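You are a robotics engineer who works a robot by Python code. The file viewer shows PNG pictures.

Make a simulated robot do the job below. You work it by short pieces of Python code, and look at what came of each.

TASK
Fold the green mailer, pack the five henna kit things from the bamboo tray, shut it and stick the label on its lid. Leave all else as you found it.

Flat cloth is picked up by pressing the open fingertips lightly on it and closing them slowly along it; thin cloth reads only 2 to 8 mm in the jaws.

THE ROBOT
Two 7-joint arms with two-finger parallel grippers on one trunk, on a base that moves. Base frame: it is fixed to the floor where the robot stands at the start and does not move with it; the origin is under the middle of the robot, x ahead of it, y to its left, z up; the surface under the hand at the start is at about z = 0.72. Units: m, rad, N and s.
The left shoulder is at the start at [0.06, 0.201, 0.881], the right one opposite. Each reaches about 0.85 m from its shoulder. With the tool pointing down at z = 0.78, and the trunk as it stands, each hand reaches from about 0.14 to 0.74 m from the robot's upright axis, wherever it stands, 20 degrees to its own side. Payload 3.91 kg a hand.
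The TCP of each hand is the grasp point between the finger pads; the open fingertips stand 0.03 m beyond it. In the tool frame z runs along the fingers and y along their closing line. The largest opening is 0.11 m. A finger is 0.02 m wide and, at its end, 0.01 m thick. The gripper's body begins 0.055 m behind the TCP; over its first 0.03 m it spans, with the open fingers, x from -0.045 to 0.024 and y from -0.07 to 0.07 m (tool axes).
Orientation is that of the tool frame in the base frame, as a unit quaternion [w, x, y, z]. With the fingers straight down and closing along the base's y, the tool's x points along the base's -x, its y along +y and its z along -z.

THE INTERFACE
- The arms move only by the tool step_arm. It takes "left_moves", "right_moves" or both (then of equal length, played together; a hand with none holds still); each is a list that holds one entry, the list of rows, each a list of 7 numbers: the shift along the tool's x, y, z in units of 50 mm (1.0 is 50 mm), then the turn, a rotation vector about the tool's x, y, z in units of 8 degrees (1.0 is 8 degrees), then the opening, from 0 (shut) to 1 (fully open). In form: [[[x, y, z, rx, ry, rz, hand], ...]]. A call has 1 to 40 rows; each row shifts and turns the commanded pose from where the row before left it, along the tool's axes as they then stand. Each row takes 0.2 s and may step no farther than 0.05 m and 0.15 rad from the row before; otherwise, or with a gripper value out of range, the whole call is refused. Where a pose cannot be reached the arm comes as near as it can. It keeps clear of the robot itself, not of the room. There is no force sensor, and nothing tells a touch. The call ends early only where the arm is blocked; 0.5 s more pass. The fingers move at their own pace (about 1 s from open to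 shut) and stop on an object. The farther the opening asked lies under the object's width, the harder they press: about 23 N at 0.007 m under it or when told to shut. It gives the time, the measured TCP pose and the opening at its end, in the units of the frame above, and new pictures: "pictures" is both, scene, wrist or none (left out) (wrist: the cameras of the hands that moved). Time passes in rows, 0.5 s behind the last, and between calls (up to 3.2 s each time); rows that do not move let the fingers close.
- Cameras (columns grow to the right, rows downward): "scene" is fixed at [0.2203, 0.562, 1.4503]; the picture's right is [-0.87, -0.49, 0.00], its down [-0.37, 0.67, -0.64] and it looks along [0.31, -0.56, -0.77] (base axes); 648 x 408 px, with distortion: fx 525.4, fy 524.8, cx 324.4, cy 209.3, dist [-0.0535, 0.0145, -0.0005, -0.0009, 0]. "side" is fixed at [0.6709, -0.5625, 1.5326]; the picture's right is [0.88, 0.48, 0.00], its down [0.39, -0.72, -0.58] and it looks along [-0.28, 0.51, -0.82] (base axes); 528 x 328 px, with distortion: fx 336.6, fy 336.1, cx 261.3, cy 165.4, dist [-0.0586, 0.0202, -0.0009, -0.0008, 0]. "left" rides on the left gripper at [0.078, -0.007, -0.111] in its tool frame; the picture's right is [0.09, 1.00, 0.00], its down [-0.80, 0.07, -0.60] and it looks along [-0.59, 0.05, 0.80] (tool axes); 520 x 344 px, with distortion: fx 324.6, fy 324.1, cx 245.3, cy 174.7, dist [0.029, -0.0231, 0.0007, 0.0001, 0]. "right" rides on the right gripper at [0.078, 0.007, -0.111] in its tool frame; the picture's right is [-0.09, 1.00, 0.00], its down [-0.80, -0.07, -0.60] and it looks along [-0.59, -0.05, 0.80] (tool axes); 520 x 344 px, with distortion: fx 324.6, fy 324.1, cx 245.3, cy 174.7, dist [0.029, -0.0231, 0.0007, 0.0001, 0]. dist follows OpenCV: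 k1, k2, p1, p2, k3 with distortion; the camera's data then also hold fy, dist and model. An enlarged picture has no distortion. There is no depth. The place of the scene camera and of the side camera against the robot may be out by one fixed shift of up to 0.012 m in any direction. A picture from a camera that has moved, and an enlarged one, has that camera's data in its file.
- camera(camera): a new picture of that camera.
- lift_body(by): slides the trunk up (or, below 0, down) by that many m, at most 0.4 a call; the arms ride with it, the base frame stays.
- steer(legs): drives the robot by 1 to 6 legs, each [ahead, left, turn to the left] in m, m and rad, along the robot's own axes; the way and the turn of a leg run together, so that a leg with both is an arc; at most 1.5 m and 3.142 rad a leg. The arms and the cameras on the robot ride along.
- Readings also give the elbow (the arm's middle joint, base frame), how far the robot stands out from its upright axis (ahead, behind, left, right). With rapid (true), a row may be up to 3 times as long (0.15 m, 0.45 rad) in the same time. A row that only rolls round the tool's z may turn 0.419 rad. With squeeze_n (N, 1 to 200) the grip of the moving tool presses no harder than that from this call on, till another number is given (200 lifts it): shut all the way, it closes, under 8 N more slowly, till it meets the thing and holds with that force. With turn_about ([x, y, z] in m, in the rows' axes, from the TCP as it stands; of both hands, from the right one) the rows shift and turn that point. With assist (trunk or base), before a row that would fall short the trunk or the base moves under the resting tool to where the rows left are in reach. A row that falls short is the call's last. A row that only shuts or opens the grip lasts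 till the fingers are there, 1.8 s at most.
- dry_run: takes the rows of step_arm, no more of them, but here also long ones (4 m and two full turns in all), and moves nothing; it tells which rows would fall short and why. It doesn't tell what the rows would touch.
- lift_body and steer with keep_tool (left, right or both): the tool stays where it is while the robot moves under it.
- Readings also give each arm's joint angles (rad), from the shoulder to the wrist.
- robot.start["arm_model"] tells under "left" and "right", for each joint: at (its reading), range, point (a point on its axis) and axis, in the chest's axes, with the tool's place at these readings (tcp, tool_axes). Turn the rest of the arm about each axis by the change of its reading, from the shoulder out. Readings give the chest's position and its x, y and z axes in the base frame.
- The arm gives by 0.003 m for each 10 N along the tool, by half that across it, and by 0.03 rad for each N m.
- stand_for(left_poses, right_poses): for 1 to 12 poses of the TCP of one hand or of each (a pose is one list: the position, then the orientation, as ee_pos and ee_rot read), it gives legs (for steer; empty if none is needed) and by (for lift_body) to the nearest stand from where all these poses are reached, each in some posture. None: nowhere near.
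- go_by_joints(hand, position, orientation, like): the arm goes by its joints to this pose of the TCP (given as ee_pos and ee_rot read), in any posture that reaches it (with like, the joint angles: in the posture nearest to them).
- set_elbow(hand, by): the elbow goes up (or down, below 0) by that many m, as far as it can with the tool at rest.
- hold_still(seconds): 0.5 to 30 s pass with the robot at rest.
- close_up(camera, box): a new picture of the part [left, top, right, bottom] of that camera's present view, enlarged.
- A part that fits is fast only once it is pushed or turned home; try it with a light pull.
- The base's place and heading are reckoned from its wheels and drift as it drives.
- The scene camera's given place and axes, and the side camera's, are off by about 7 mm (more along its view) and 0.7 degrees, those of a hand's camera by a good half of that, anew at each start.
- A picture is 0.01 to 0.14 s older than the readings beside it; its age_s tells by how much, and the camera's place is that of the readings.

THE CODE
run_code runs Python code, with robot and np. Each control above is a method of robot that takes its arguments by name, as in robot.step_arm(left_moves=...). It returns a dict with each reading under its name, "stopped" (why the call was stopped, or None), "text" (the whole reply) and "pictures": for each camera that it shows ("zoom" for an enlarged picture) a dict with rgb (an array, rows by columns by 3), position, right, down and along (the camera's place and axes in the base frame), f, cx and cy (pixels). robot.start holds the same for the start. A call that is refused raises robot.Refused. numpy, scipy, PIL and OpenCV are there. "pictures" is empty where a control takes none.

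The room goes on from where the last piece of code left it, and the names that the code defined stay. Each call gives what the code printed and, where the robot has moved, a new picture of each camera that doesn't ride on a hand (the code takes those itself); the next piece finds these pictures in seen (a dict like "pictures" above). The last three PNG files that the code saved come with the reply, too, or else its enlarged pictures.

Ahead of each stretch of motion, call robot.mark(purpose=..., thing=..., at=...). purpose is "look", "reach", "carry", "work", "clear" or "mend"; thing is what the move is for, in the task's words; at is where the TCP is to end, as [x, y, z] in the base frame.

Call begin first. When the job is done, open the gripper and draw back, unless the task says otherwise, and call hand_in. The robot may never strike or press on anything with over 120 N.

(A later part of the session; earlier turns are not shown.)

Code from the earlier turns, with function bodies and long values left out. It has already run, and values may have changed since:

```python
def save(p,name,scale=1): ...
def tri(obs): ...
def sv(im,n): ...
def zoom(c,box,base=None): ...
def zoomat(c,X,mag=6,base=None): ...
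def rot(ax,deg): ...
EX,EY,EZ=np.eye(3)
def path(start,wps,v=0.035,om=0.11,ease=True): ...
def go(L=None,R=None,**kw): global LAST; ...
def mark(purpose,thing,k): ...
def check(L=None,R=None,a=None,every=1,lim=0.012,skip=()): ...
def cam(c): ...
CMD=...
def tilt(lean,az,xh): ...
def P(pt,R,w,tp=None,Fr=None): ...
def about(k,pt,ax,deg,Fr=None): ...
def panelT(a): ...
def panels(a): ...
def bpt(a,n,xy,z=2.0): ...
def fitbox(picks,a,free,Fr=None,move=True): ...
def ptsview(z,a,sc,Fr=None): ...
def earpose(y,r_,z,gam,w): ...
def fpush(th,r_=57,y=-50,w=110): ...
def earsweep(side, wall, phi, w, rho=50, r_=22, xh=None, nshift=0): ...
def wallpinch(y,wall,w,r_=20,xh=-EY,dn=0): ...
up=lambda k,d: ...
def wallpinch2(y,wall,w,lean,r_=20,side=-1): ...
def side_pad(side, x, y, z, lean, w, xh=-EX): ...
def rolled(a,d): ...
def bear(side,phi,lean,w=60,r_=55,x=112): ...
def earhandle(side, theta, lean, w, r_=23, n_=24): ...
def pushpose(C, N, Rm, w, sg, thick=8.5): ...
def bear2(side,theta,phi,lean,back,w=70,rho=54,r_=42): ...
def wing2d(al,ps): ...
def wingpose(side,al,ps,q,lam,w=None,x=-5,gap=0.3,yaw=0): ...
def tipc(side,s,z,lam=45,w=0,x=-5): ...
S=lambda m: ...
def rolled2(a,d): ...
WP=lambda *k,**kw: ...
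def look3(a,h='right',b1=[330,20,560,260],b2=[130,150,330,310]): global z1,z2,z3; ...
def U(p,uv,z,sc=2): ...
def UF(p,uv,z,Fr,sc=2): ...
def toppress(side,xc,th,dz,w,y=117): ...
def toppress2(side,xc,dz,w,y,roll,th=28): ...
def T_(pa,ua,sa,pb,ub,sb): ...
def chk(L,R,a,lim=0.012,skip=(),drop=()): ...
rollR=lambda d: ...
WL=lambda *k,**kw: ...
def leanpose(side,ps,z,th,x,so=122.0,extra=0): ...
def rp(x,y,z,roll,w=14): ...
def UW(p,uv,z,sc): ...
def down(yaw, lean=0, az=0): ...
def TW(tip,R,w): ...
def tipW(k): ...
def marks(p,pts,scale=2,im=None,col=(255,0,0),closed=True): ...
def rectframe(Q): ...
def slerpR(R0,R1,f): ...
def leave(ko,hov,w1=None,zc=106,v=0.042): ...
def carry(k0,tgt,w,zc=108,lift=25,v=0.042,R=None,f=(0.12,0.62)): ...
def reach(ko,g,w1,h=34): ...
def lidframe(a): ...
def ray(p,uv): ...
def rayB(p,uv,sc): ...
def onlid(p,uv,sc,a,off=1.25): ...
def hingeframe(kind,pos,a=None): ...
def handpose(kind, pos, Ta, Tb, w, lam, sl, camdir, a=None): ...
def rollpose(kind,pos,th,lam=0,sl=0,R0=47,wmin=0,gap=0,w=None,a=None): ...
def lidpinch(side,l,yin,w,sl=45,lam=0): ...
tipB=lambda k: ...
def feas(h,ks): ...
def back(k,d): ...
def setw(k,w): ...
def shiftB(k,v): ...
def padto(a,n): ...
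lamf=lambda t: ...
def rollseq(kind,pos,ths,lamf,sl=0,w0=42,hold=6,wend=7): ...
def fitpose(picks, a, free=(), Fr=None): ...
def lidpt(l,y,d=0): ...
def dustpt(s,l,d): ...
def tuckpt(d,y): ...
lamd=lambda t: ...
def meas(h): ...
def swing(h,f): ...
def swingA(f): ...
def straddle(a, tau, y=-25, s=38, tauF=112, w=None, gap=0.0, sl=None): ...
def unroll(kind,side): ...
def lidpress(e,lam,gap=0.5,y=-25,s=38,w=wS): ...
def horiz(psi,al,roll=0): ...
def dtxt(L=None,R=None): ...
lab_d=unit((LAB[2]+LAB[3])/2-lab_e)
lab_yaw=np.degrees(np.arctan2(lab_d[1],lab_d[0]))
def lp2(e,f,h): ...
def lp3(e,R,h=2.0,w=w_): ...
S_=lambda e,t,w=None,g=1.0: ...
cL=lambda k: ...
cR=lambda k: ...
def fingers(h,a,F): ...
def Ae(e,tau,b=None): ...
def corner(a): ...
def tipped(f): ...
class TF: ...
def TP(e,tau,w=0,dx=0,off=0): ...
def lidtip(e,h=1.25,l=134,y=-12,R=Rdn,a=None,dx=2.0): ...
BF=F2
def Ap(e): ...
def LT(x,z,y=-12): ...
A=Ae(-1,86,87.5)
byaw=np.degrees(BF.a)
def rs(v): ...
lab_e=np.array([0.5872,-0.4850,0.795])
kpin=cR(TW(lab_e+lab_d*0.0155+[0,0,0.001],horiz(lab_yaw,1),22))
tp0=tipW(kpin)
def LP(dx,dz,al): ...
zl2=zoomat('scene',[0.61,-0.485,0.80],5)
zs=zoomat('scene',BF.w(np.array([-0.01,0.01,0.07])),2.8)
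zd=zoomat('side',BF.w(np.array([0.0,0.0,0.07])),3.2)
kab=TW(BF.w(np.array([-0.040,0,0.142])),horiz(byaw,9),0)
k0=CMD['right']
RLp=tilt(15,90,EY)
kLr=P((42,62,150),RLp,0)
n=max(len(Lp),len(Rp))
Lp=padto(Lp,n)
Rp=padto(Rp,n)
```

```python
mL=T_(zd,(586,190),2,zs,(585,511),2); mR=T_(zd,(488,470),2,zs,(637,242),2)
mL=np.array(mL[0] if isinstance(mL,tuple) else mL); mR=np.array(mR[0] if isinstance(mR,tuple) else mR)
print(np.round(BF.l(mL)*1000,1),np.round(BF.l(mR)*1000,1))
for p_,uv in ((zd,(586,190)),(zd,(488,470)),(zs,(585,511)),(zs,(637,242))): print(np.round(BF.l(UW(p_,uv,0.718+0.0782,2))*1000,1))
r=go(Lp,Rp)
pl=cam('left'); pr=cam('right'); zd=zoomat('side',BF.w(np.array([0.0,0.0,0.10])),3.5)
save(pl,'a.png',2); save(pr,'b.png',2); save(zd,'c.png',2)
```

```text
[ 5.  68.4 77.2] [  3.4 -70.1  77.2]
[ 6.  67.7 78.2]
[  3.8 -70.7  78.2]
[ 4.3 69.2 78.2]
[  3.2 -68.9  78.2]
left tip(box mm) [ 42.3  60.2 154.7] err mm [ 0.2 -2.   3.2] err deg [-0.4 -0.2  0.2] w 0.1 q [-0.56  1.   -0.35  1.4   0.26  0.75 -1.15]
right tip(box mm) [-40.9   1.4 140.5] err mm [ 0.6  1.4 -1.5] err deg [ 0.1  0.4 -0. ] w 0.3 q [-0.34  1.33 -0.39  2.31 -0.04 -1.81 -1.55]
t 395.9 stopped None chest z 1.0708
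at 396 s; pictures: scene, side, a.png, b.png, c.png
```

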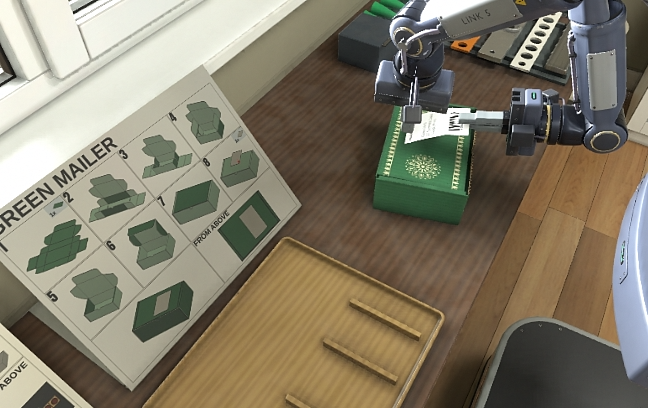

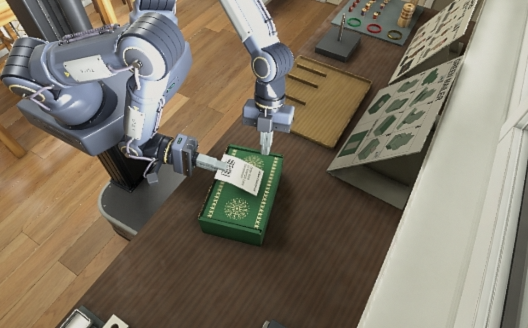

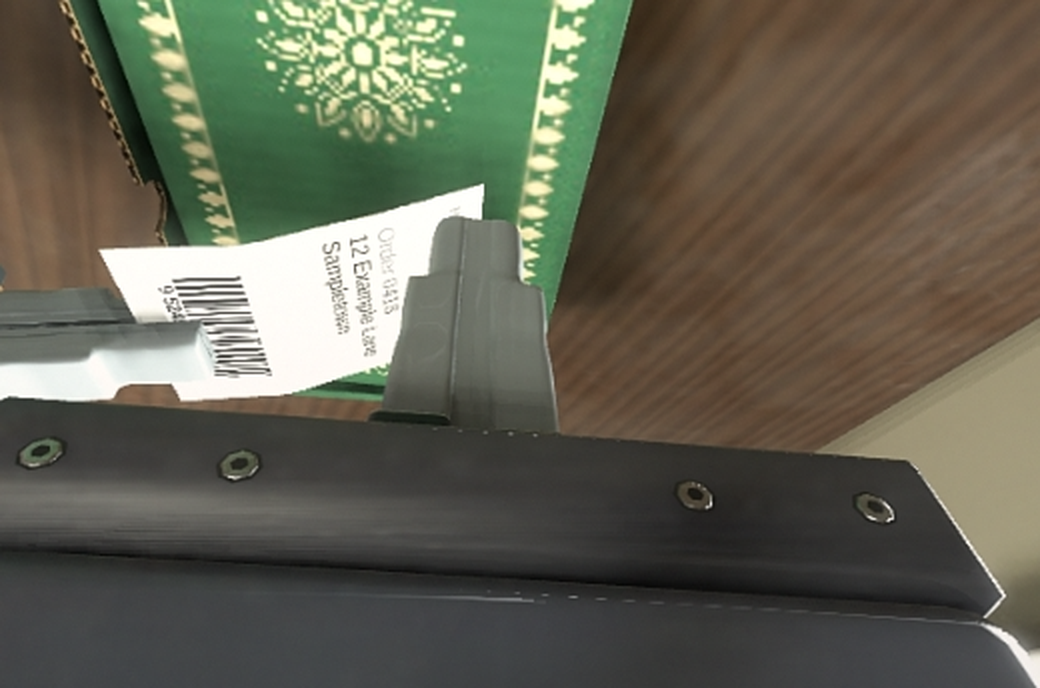

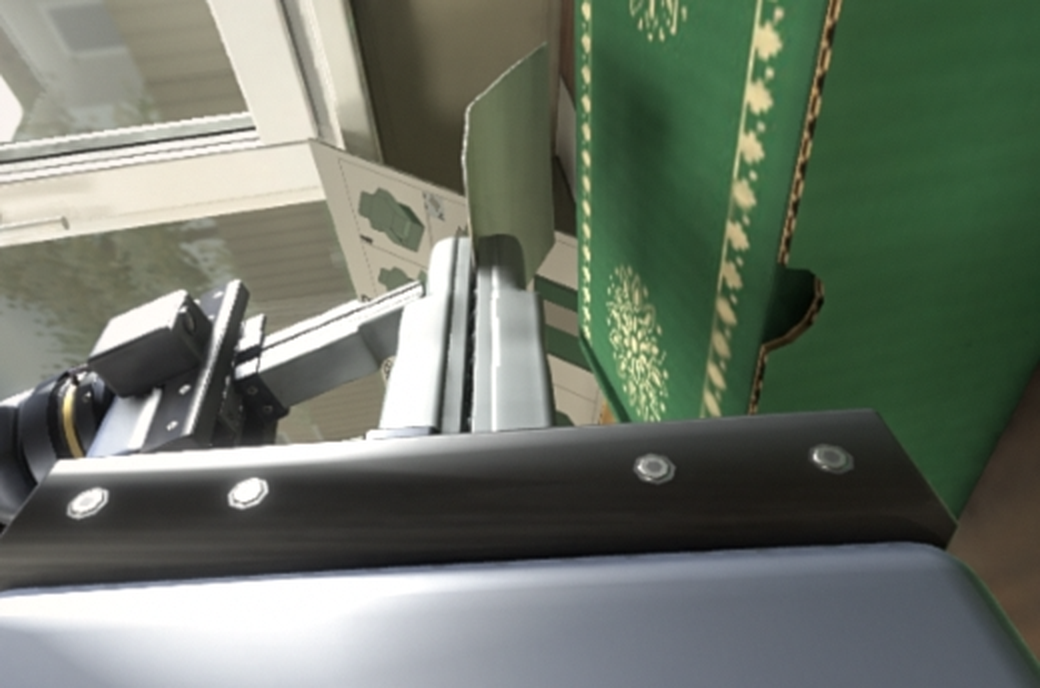

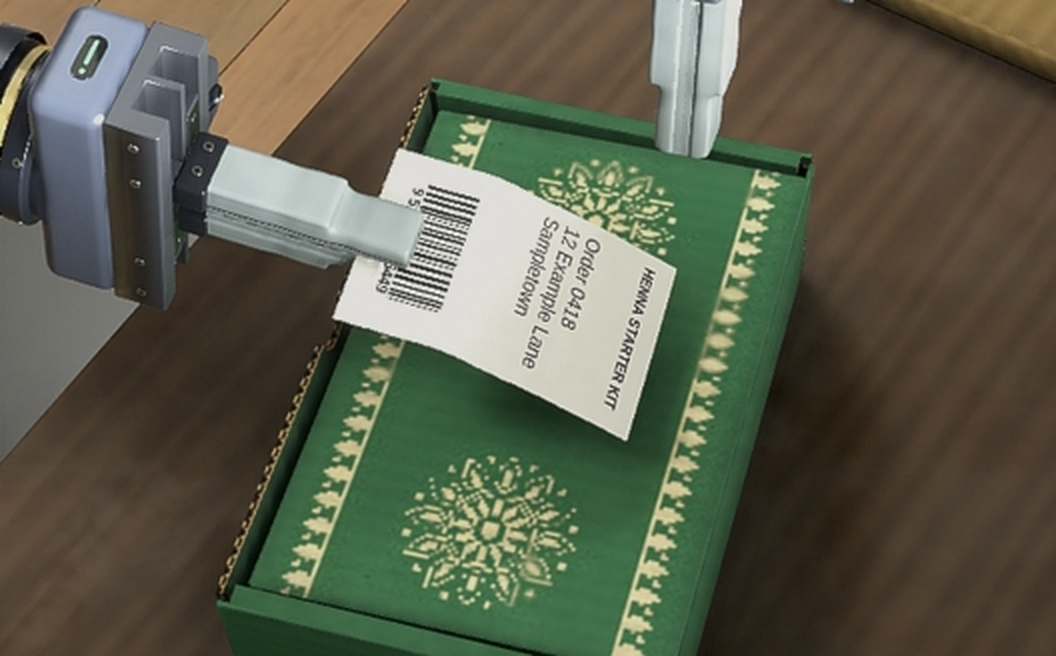

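```python
zs=zoomat('scene',BF.w(np.array([0.0,0.0,0.10])),5); save(zs,'a.png',2)
def T3(*o):
    X=tri([(p,np.array(uv)/s) for p,uv,s in o]); X=np.array(X[0] if isinstance(X,tuple) else X); return np.round(BF.l(X)*1000,1)
print('nearL',T3((zd,(398,149),2),(pl,(99,249),2)))
print('nearR',T3((zd,(332,316),2),(pl,(181,400),2)),T3((zd,(332,316),2),(pr,(464,158),2)))
print('farL',T3((zd,(676,268),2),(pl,(484,184),2)))
print('farR',T3((zd,(627,440),2),(pr,(546,43),2)))
print('mandL left cam',np.round(BF.l(UW(pl,(362,52),0.718+0.0778,2))*1000,1))
save(zoom('right',[200,0,330,130]),'b.png',2)
```

```text
nearL [-59.3  38.5 140.7]
nearR [-58.6 -36.5 140.8] [-59.1 -37.4 143.5]
farL [44.6 40.2 99.8]
farR [ 44.9 -35.7 102.4]
mandL left cam [ 5.5 67.9 77.8]
at 396 s; pictures: a.png, b.png
```

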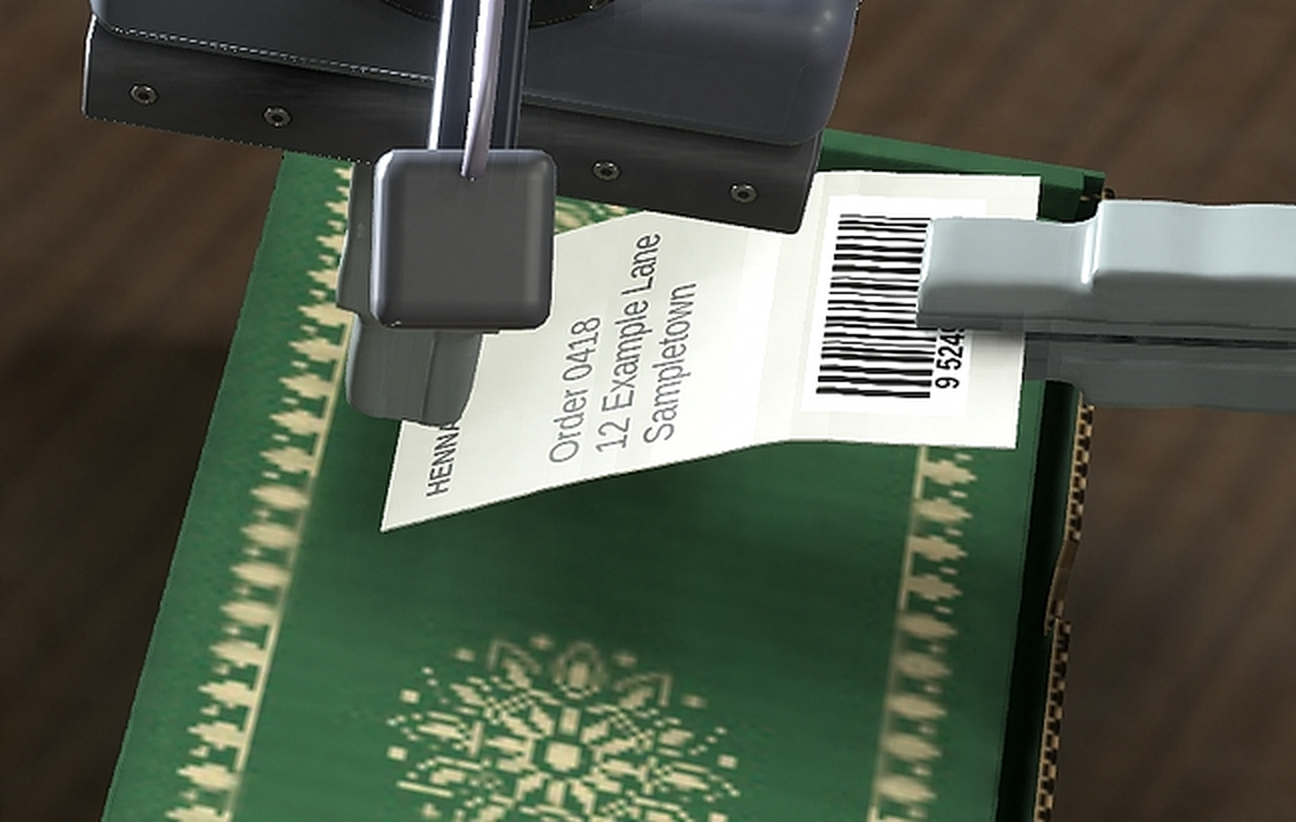

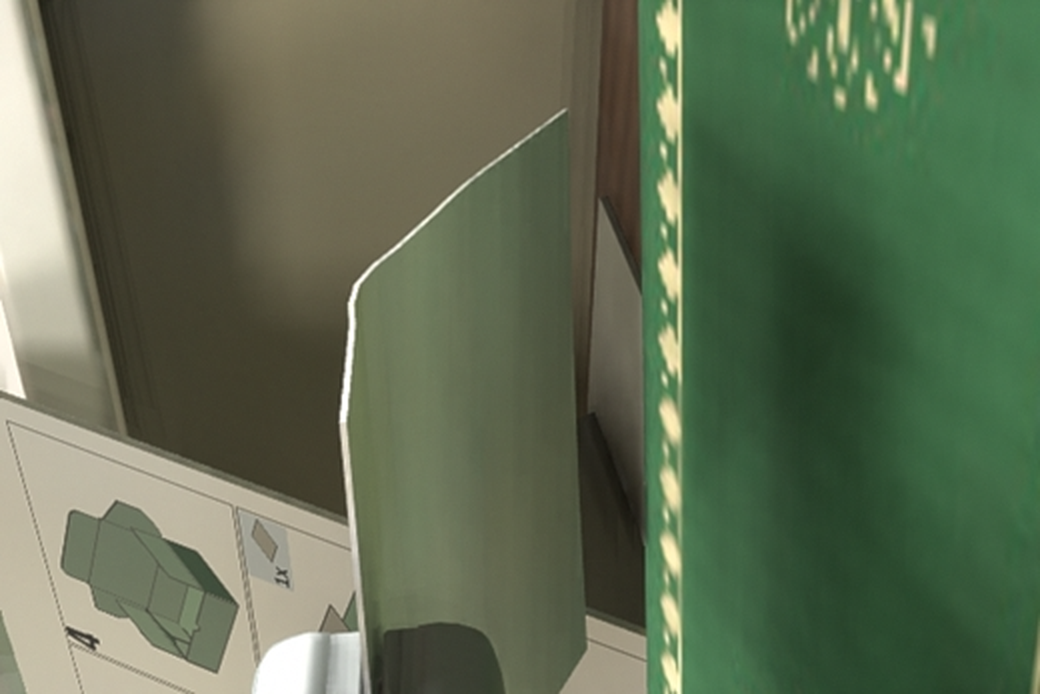

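```python
k0=CMD['right']; N0=np.array([-59,0.8,141.5]); kr=about(k0,N0,(0,0,1),-1.5)
def NE(x,z,y=0.05): return shiftB(kr,np.array([x,y,z])-N0)
Rp=[shiftB(about(k0,N0,(0,0,1),-0.7),[6,-0.3,-2]),NE(-45,133),NE(-42.5,126),NE(-42.5,121),NE(-45.6,115),NE(-48.4,108),NE(-50,102),NE(-50.3,98.3)]
offL=np.array([0.0003,-0.0015,0.003]); RLv=tilt(3,90,EY)
def LPp(x,z,y=-1,w=0): return cL(P((x,y,z),RLv,w))
Lp=path(CMD['left'],[cL(P((43,20,138),tilt(6,90,EY),0)),LPp(43,106)],v=0.014)
Lp=[CMD['left']]*(len(Rp)-len(Lp))+Lp if len(Lp)<len(Rp) else Lp; Rp=padto(Rp,len(Lp))
for a_,b_ in zip(Lp,Rp): print(tipB(a_),tipB(b_))
print(chk(Lp,Rp,A,0.02)); print(dtxt(Lp,Rp))
mark('carry','label',Rp[-1])
r=go(Lp,Rp)
pl=cam('left'); pr=cam('right'); zd=zoomat('side',BF.w(np.array([0.0,0.0,0.085])),4)
tgt=[BF.w((np.array([4.3,-0.7,0])+rot(EZ,-0.75)@np.array([sx*57,sy*38,0])+[0,0,78.3+sx*1.8])/1000) for sx,sy in ((-1,1),(1,1),(1,-1),(-1,-1))]
marks(pl,tgt,2).save('a.png'); save(pr,'b.png',2); marks(zd,tgt,2).save('c.png')
```

```text
[ 42.  62. 150.] [-34.   -0.5 140. ]
[ 42.2  54.7 148.4] [-26.   -1.2 133.5]
[ 42.6  42.8 144.7] [-23.5  -1.2 126.5]
[ 42.9  30.1 139.6] [-23.5  -1.2 121.5]
[ 43.1  20.2 134. ] [-26.6  -1.2 115.5]
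[ 43.1  11.6 123.3] [-29.4  -1.2 108.5]
[ 43.1   4.2 110.6] [-31.   -1.2 102.5]
[ 43.1   0.5 103. ] [-31.3  -1.2  98.8]
['right/F+/lid 10.5@7', 'right/F+/front 12.1@7', 'right/f+/lid 12.6@7', 'right/F+/tuck 13.3@7', 'hands/fore 13.4@7']
dry 8 rows: every row is in reach

left tip(box mm) [ 44.7  -1.1 108. ] err mm [ 1.5 -1.5  3.5] err deg [-0.3 -0.2  0.2] w 0.1 q [-0.69  1.31 -0.46  1.03  0.21  0.98 -0.92]
right tip(box mm) [-32.7  -1.1  99.6] err mm [ 0.1 -0.1  0.7] err deg [0.1 0.2 0.3] w 0.4 q [-0.29  1.46 -0.36  2.19 -0.   -1.83 -1.55]
t 398.6 stopped None chest z 1.071
at 399 s; pictures: scene, side, a.png, b.png, c.png
```

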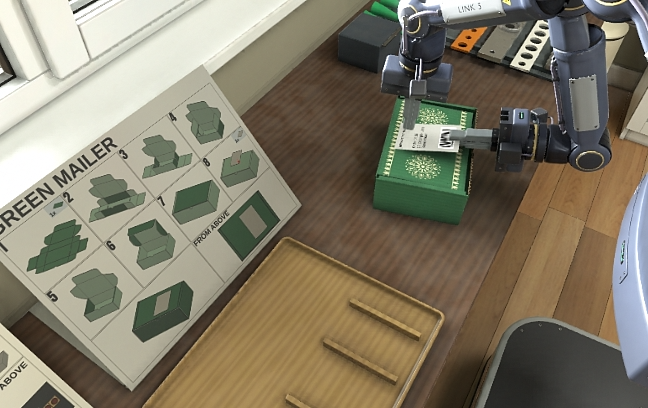

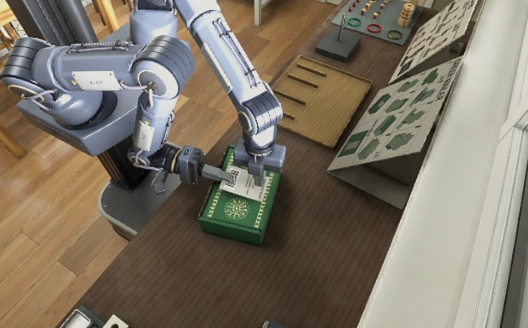

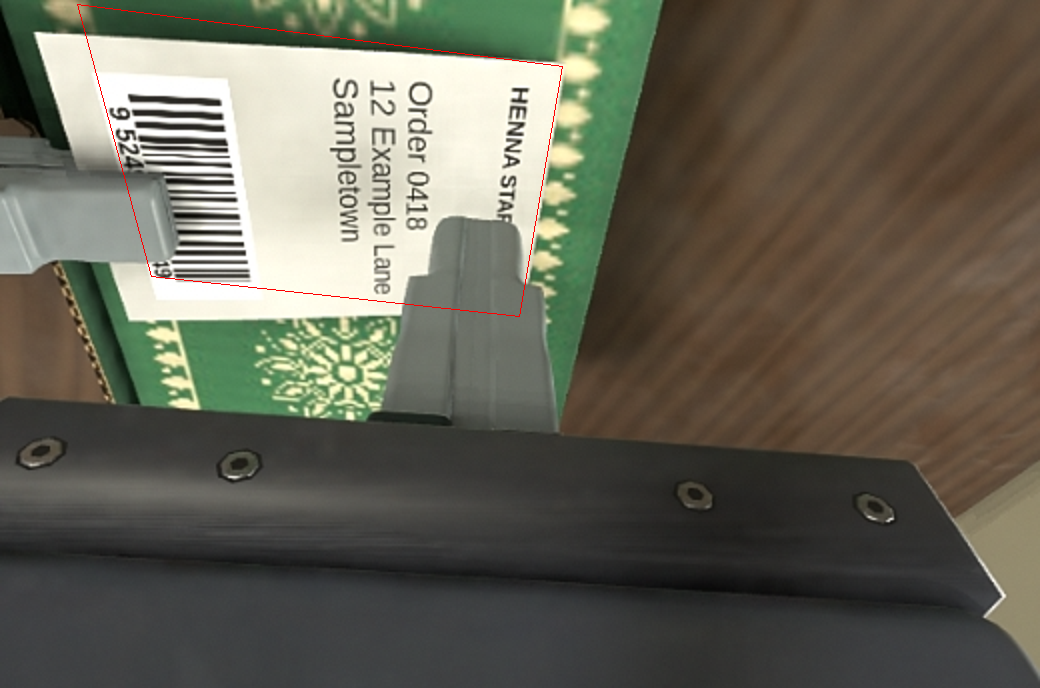

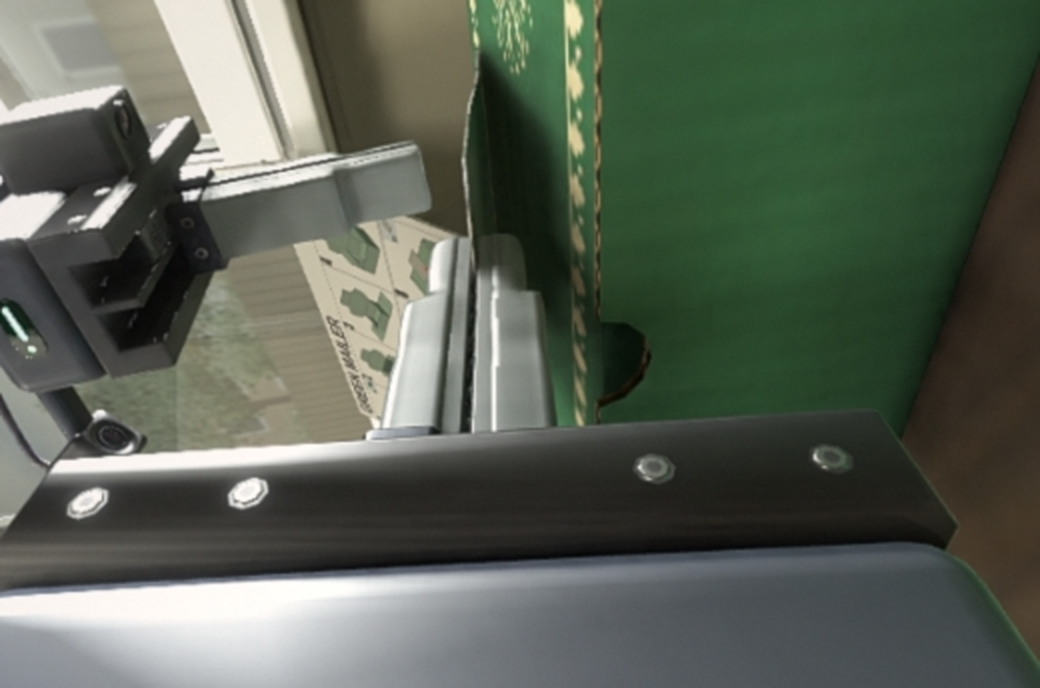

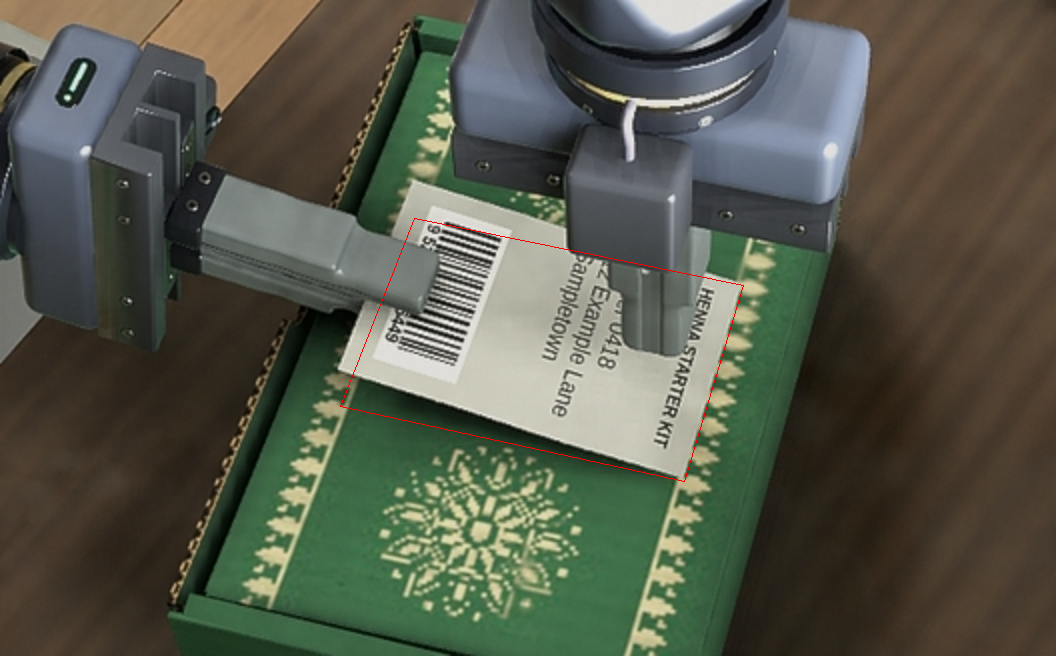

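```python
Lp=[LPp(42,95),LPp(41.5,85),LPp(41.5,79.5),LPp(41.5,76.5),LPp(41.5,76.5)]
kRl=shiftB(CMD['right'],[0.8,0,-2]); Rp=padto([shiftB(CMD['right'],[0.4,0,-1]),kRl],len(Lp))
print(chk(Lp,Rp,A,0.02))
mark('work','label: press its far end onto the lid',Lp[-1])
r=go(Lp,Rp)
pr=cam('right'); zd=zoomat('side',BF.w(np.array([0.0,0.0,0.085])),4); marks(zd,tgt,2).save('a.png')
ko=setw(kRl,7)
Ro=[ko,ko]+path(ko,[shiftB(ko,[-14,0,0.5]),shiftB(ko,[-32,-2,3])],v=0.009)
print(chk(None,Ro,A,0.012),dtxt(None,Ro))
mark('clear','label: let go of its near end',Ro[-1])
r=go(None,Ro)
pl=cam('left'); pr=cam('right'); zd=zoomat('side',BF.w(np.array([0.0,0.0,0.085])),4)
save(pr,'b.png',2); marks(zd,tgt,2).save('c.png')
```

```text
['left/f+/lid -3.8@3', 'left/f-/lid -3.6@3', 'right/F+/lid 8.4@1', 'hands/fore 8.6@2', 'right/F+/front 10.3@1', 'right/f+/lid 10.8@1', 'right/F+/tuck 11.4@1', 'left/F+/lid 13.8@3', 'left/F-/lid 14.1@3']
left tip(box mm) [42.6 -0.6 83.2] err mm [ 0.8 -1.   8.1] err deg [-0.4 -0.3  0. ] w 0.1 q [-0.67  1.35 -0.44  1.02  0.21  0.94 -0.92]
right tip(box mm) [-31.6   0.1  97.5] err mm [0.4 1.2 0.6] err deg [-0.1  0.2  0.2] w 0.4 q [-0.29  1.46 -0.36  2.18  0.   -1.82 -1.55]
t 399.7 stopped None chest z 1.0716
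['left/f+/lid -3.8@0', 'left/f-/lid -3.6@0', 'right/F+/front 4.8@4', 'right/F+/lid 5.1@2', 'right/F+/tuck 6.0@3', 'right/f+/lid 7.1@2', 'hands/fore 7.7@2', 'right/f+/front 9.7@4', 'right/f+/tuck 10.8@4'] dry 6 rows: every row is in reach

left tip(box mm) [42.8 -0.2 82.1] err mm [ 1.  -0.6  7. ] err deg [-0.3 -0.4  0. ] w 0.1 q [-0.67  1.35 -0.44  1.02  0.21  0.94 -0.92]
right tip(box mm) [-62.9  -1.3 101. ] err mm [1.1 1.7 1.2] err deg [0.1 0.3 0.2] w 6.4 q [-0.28  1.5  -0.37  2.26 -0.   -1.94 -1.54]
t 401.5 stopped None chest z 1.0714
at 402 s; pictures: scene, side, a.png, b.png, c.png
```

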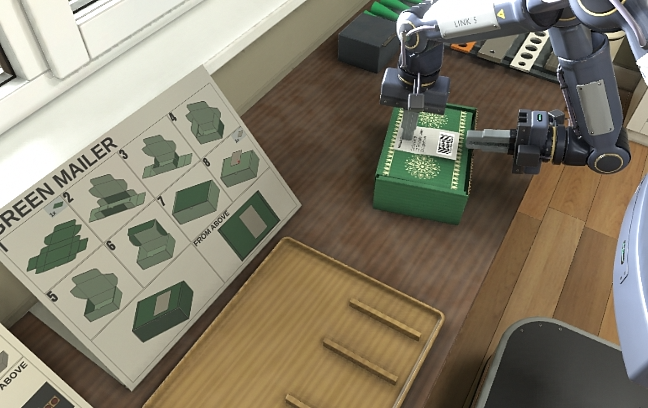

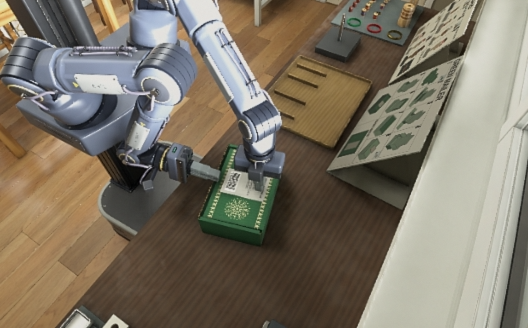

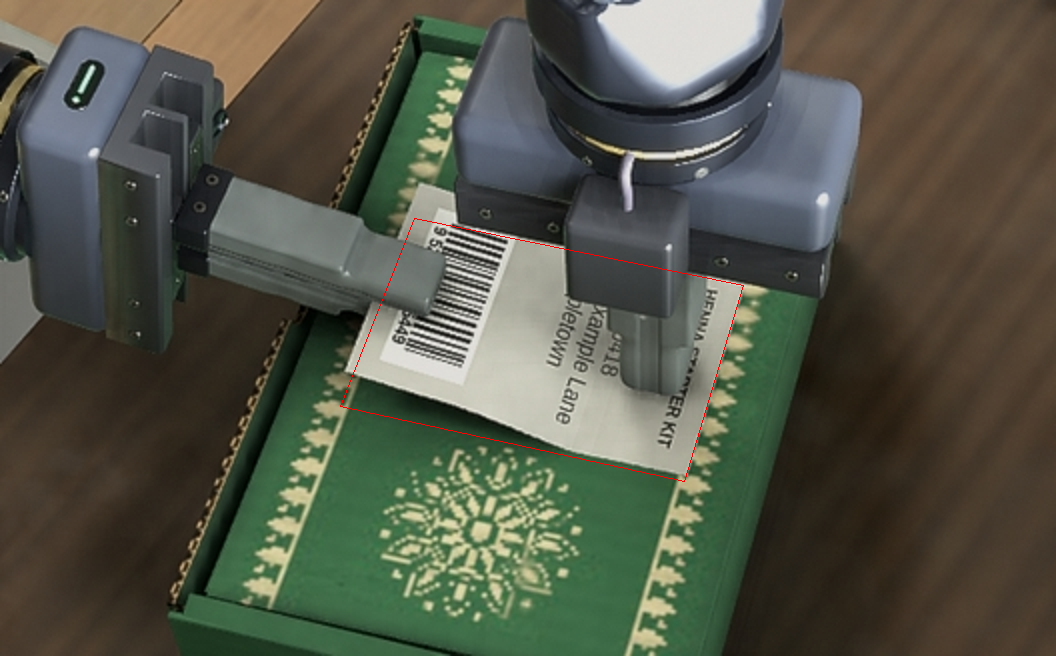

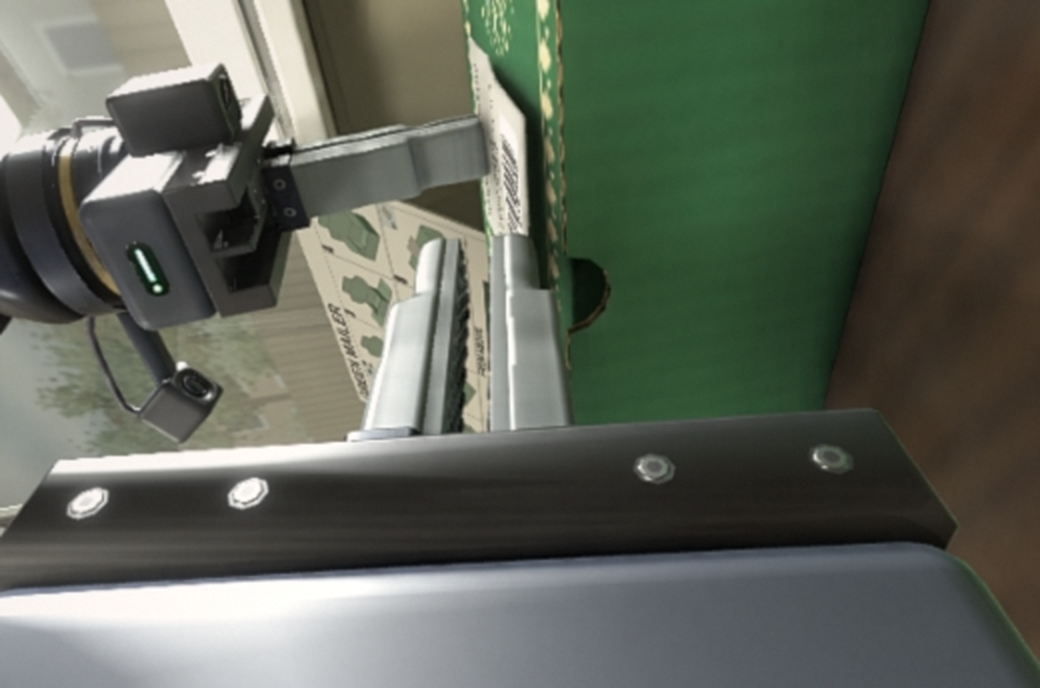

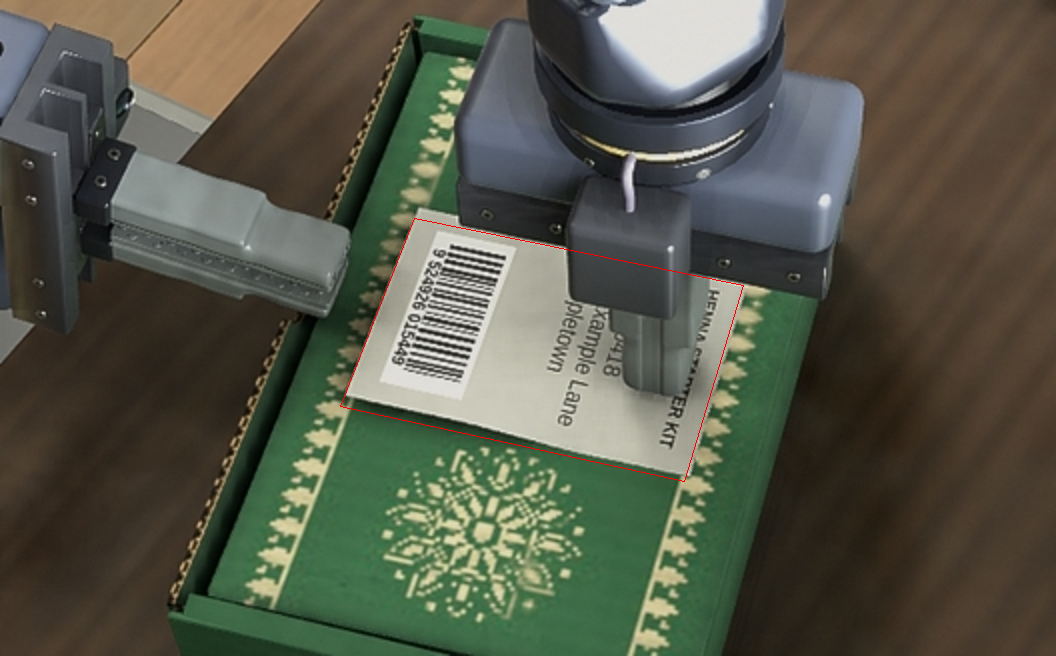

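```python
k0=CMD['right']
kRf=TW(BF.w(np.array([-0.055,-0.225,0.165])),horiz(byaw-5,35),110)
Rp=path(k0,[TW(BF.w(np.array([-0.068,-0.035,0.125])),horiz(byaw-2,14),20),TW(BF.w(np.array([-0.066,-0.13,0.152])),horiz(byaw-4,25),60),kRf],v=0.035,om=0.1)
def tap(x,z): return [LPp(x-0.5,z+9),LPp(x-0.5,z+3),LPp(x-0.5,z),LPp(x-0.5,z),LPp(x-0.5,z),LPp(x-0.5,z+6)]
La=[LPp(41.5,82.5),LPp(40,92),LPp(24,96),LPp(7,93)]+tap(4.3,75.5)
Lb=[LPp(2,91),LPp(-15,95),LPp(-31,92)]+tap(-34,74.5)[:-1]
Lp=La+Lb; Rq=padto(Rp,len(Lp)); print(len(Rp),len(Lp))
check(Lp,Rq,A,1,0.02); print(dtxt(Lp,Rq))
```

```text
7 18
rows 18 joint margin {'left': [np.float64(0.7), 2, 0], 'right': [np.float64(0.15), 6, 0]} end q {'left': [-0.81, 1.28, -0.42, 1.31, 0.23, 0.77, -0.85], 'right': [-0.2, 0.83, -0.96, 2.12, -0.88, -1.01, -1.06]}
  near: left/f-/lid -4.4@15, left/f+/lid -3.7@15, left/F+/lid 13.2@15, left/F-/lid 13.4@15
dry 18 rows: every row is in reach
at 402 s; pictures: scene, side
```

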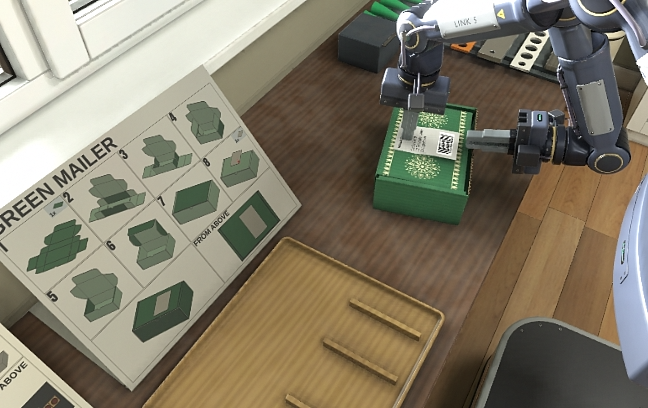

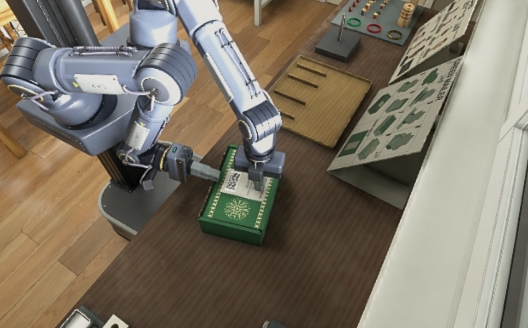

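```python
Lp=[CMD['left']]*2+La+Lb; Rq=padto(Rp,len(Lp))
mark('work','label: press it down along its length',Lp[-1])
r=go(Lp,Rq)
pl=cam('left'); zd=zoomat('side',BF.w(np.array([0.0,0.0,0.085])),4)
marks(pl,tgt,2).save('a.png'); marks(zd,tgt,2).save('c.png')
```

```text
left tip(box mm) [-33.9  -0.3  80.6] err mm [ 0.3 -0.8  7.6] err deg [-0.2 -0.3  0.2] w 0.1 q [-0.82  1.27 -0.44  1.32  0.24  0.77 -0.87]
right tip(box mm) [ -55.7 -224.8  163.9] err mm [ 0.5 -0.1 -2. ] err deg [ 0.3 -0.1  0.2] w 110.0 q [-0.2   0.84 -0.96  2.12 -0.88 -1.03 -1.05]
t 405.6 stopped None chest z 1.0726
at 406 s; pictures: scene, side, a.png, c.png
```

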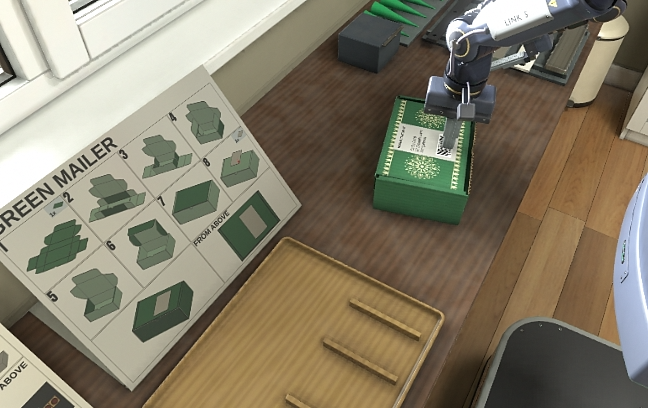

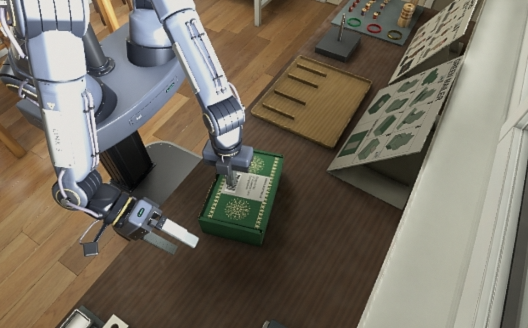

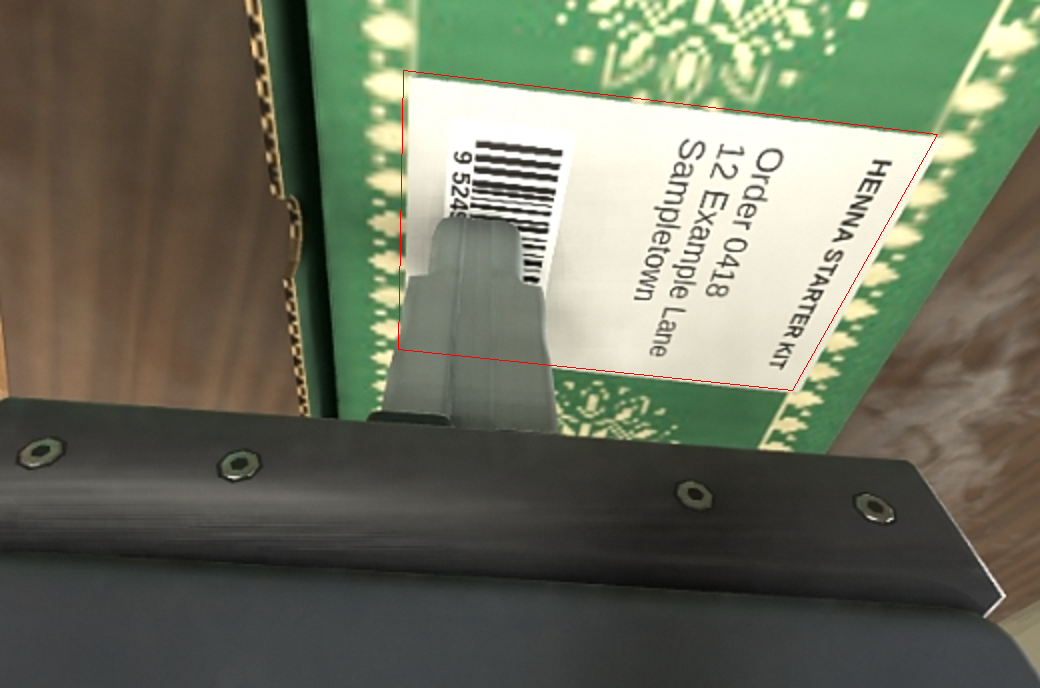

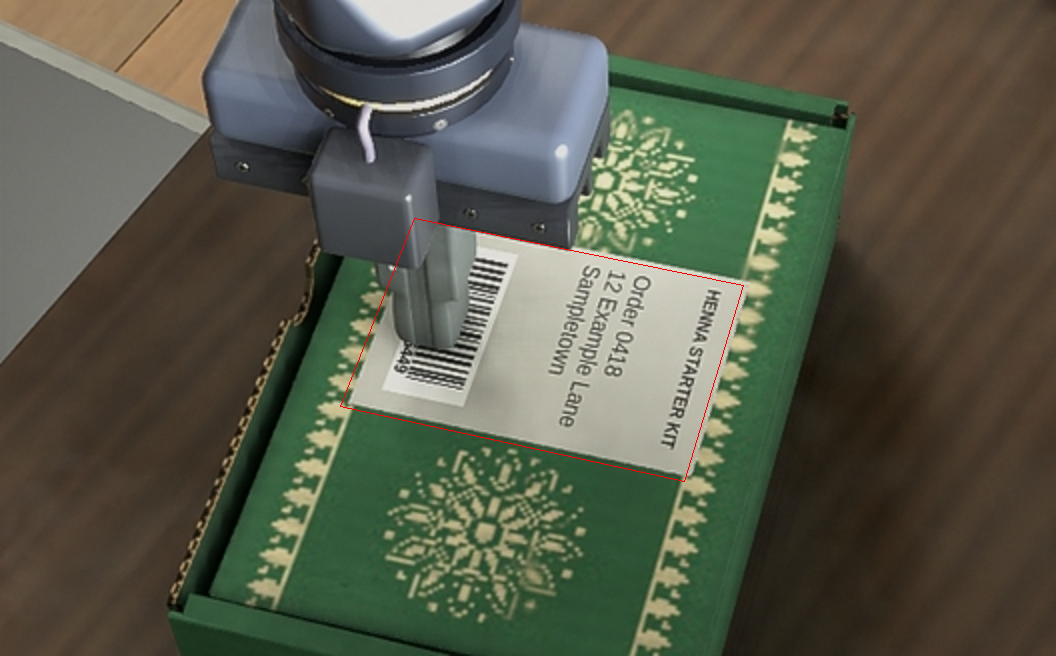

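```python
k0=CMD['left']
kLf=P((-10,215,190),tilt(25,100,EY),110)
Lp=[up(k0,7),up(k0,22)]+path(up(k0,22),[P((-30,30,135),tilt(8,90,EY),30),kLf],v=0.04,om=0.1)
print(chk(Lp[1:],None,A,0.04),dtxt(Lp,None))
mark('clear','label and green mailer: hands clear',kLf)
r=go(Lp,None)
zd=zoomat('side',BF.w(np.array([0.0,0.0,0.06])),3.2); zs=zoomat('scene',BF.w(np.array([0.0,0.0,0.06])),3.2)
save(zd,'a.png',2); save(zs,'b.png',2); save(cam('left'),'c.png',2)
```

```text
['left/f+/lid 17.2@0', 'left/f-/lid 17.4@0', 'left/f-/tuck 32.6@0', 'left/F+/lid 35.0@0', 'left/F-/lid 35.4@0', 'left/f-/front 37.4@0'] dry 9 rows: every row is in reach

left tip(box mm) [ -8.7 215.4 194.1] err mm [ 1.3 -0.1  2.7] err deg [-0.4 -0.4 -0. ] w 110.1 q [-0.22  0.51 -0.21  1.98  0.31  0.49 -1.58]
right tip(box mm) [ -54.8 -224.   163.7] err mm [ 1.3  0.8 -2.3] err deg [ 0.1 -0.2  0.3] w 110.0 q [-0.2   0.84 -0.97  2.12 -0.88 -1.02 -1.05]
t 408.0 stopped None chest z 1.0707
at 408 s; pictures: scene, side, a.png, b.png, c.png
```

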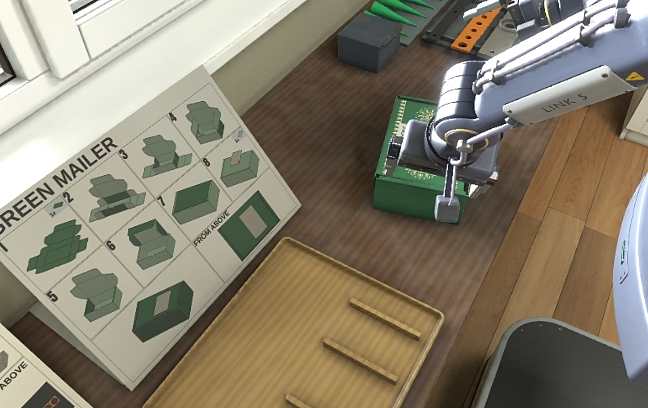

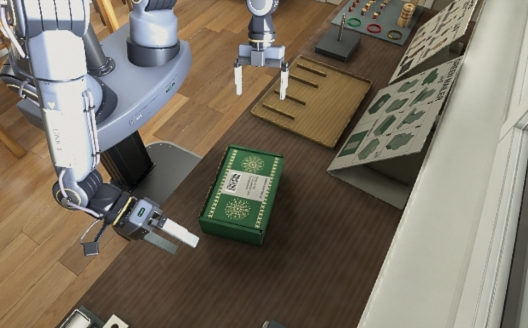

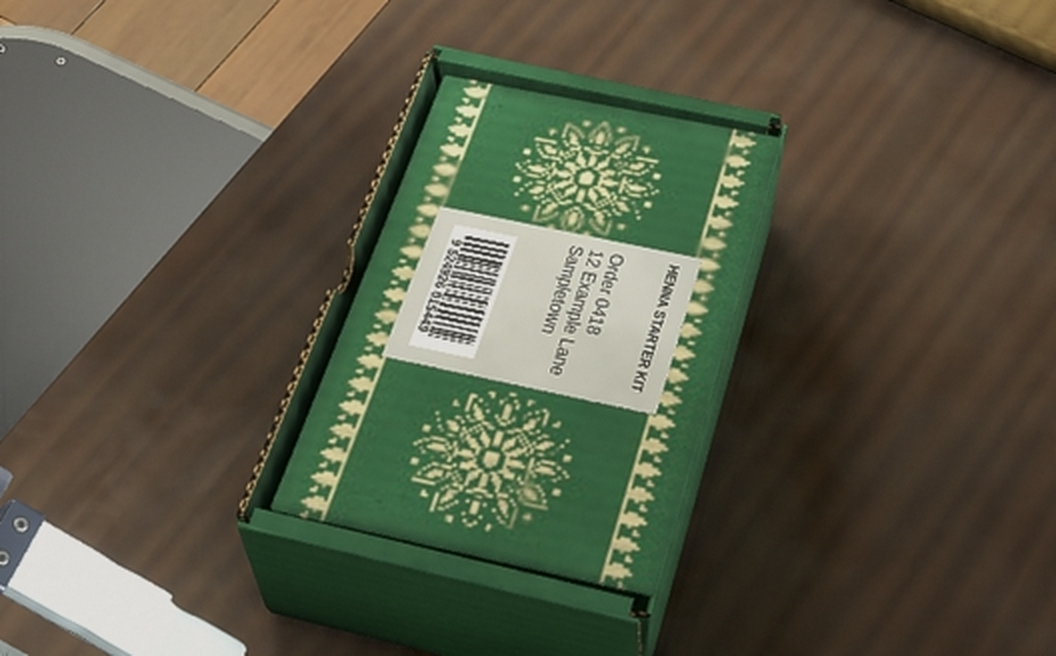

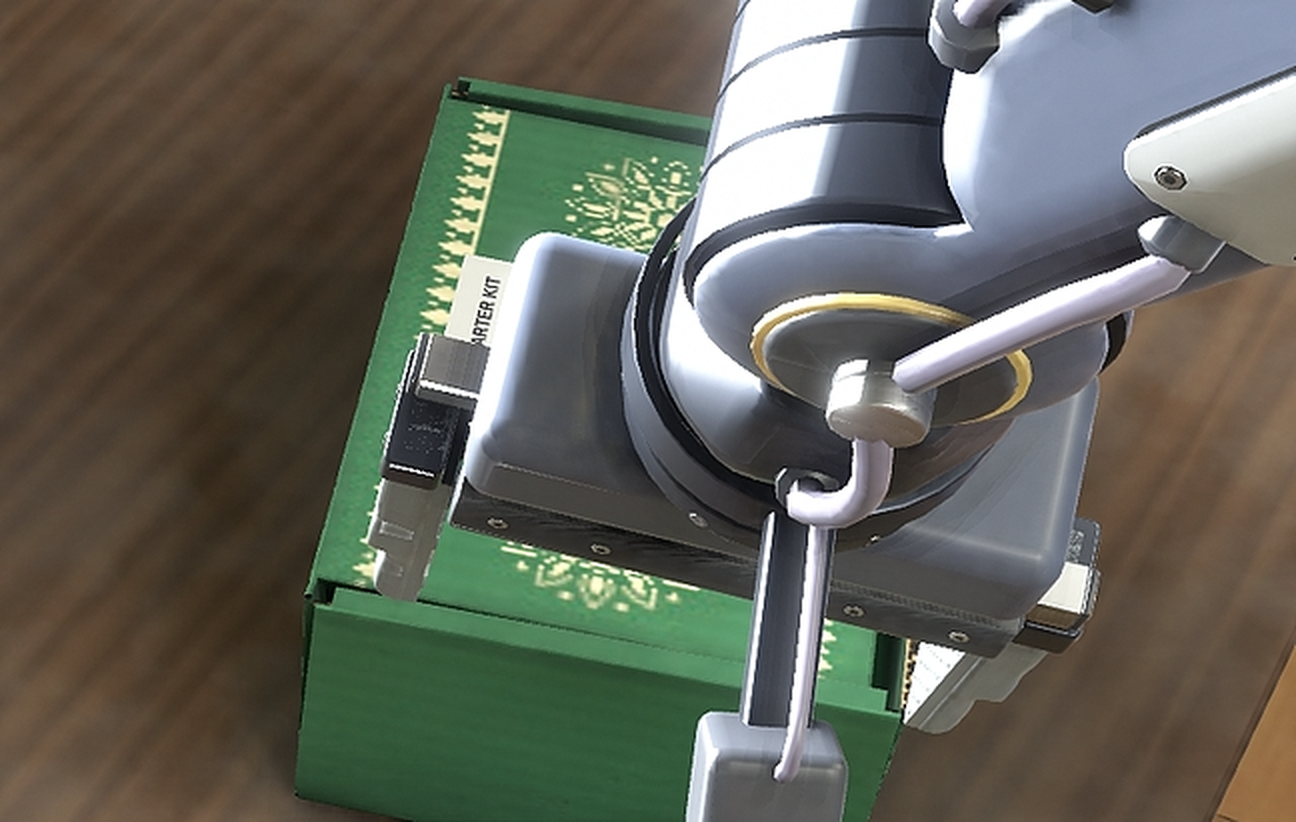

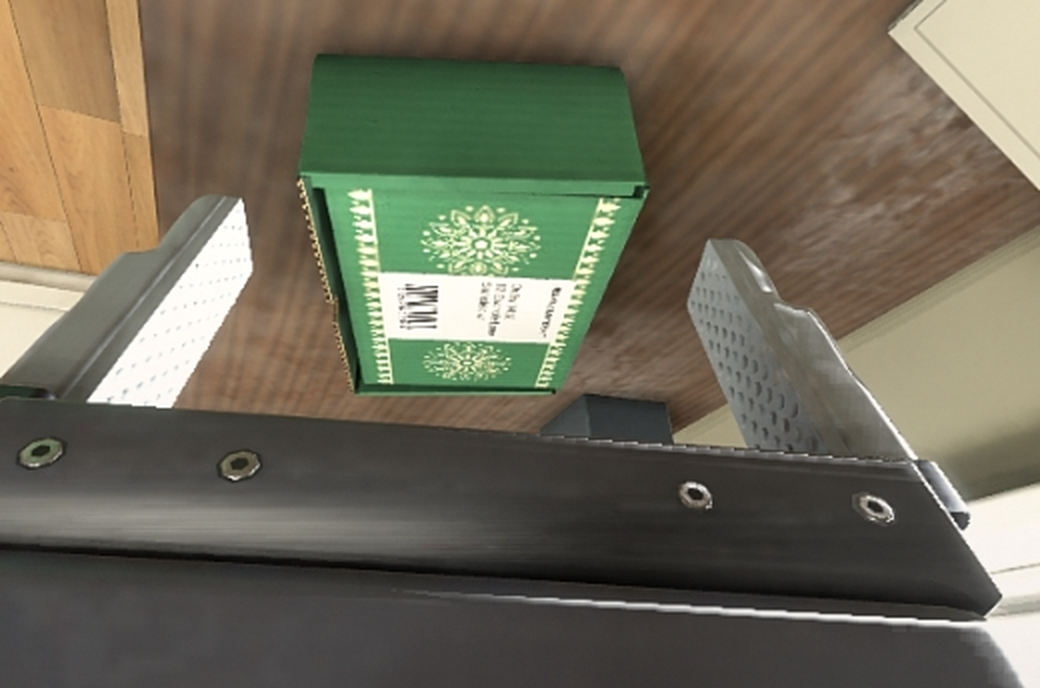

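```python
robot.hold_still(seconds=5)
zd2=zoomat('side',BF.w(np.array([0.0,0.0,0.06])),3.2)
print('change',np.abs(zd2['rgb'].astype(int)-zd['rgb'].astype(int)).mean())
zl3=zoomat('left',BF.w(np.array([0.0,0.03,0.078])),3.2); save(zl3,'a.png',2)
z4=zoomat('side',BF.w(np.array([0.005,0.0,0.078])),6); save(z4,'b.png',2)
from PIL import Image
s0=robot.start['pictures']; ps=cam('scene'); pd=cam('side')
im=np.zeros((408+328,1296,3),np.uint8); im[:408,:648]=s0['scene']['rgb']; im[:408,648:]=ps['rgb']; im[408:,:528]=s0['side']['rgb']; im[408:,648:648+528]=pd['rgb']; sv(im,'c.png')
c=[np.round(BF.l(UW(zd2,uv,0.718+z,2))*1000,1) for uv,z in (((441,208),0.0765),((699,258),0.08),((655,412),0.08),((385,356),0.0765),((588,178),0.0782),((491,458),0.0782))]
print('label centre',np.mean(c[:4],0),'lid centre',np.mean(c[4:],0))
```

```text
change 0.8702709257206208
label centre [ 6.325  1.225 78.25 ] lid centre [ 6.05 -1.5  78.2 ]
at 413 s; pictures: scene, side, a.png, b.png, c.png
```

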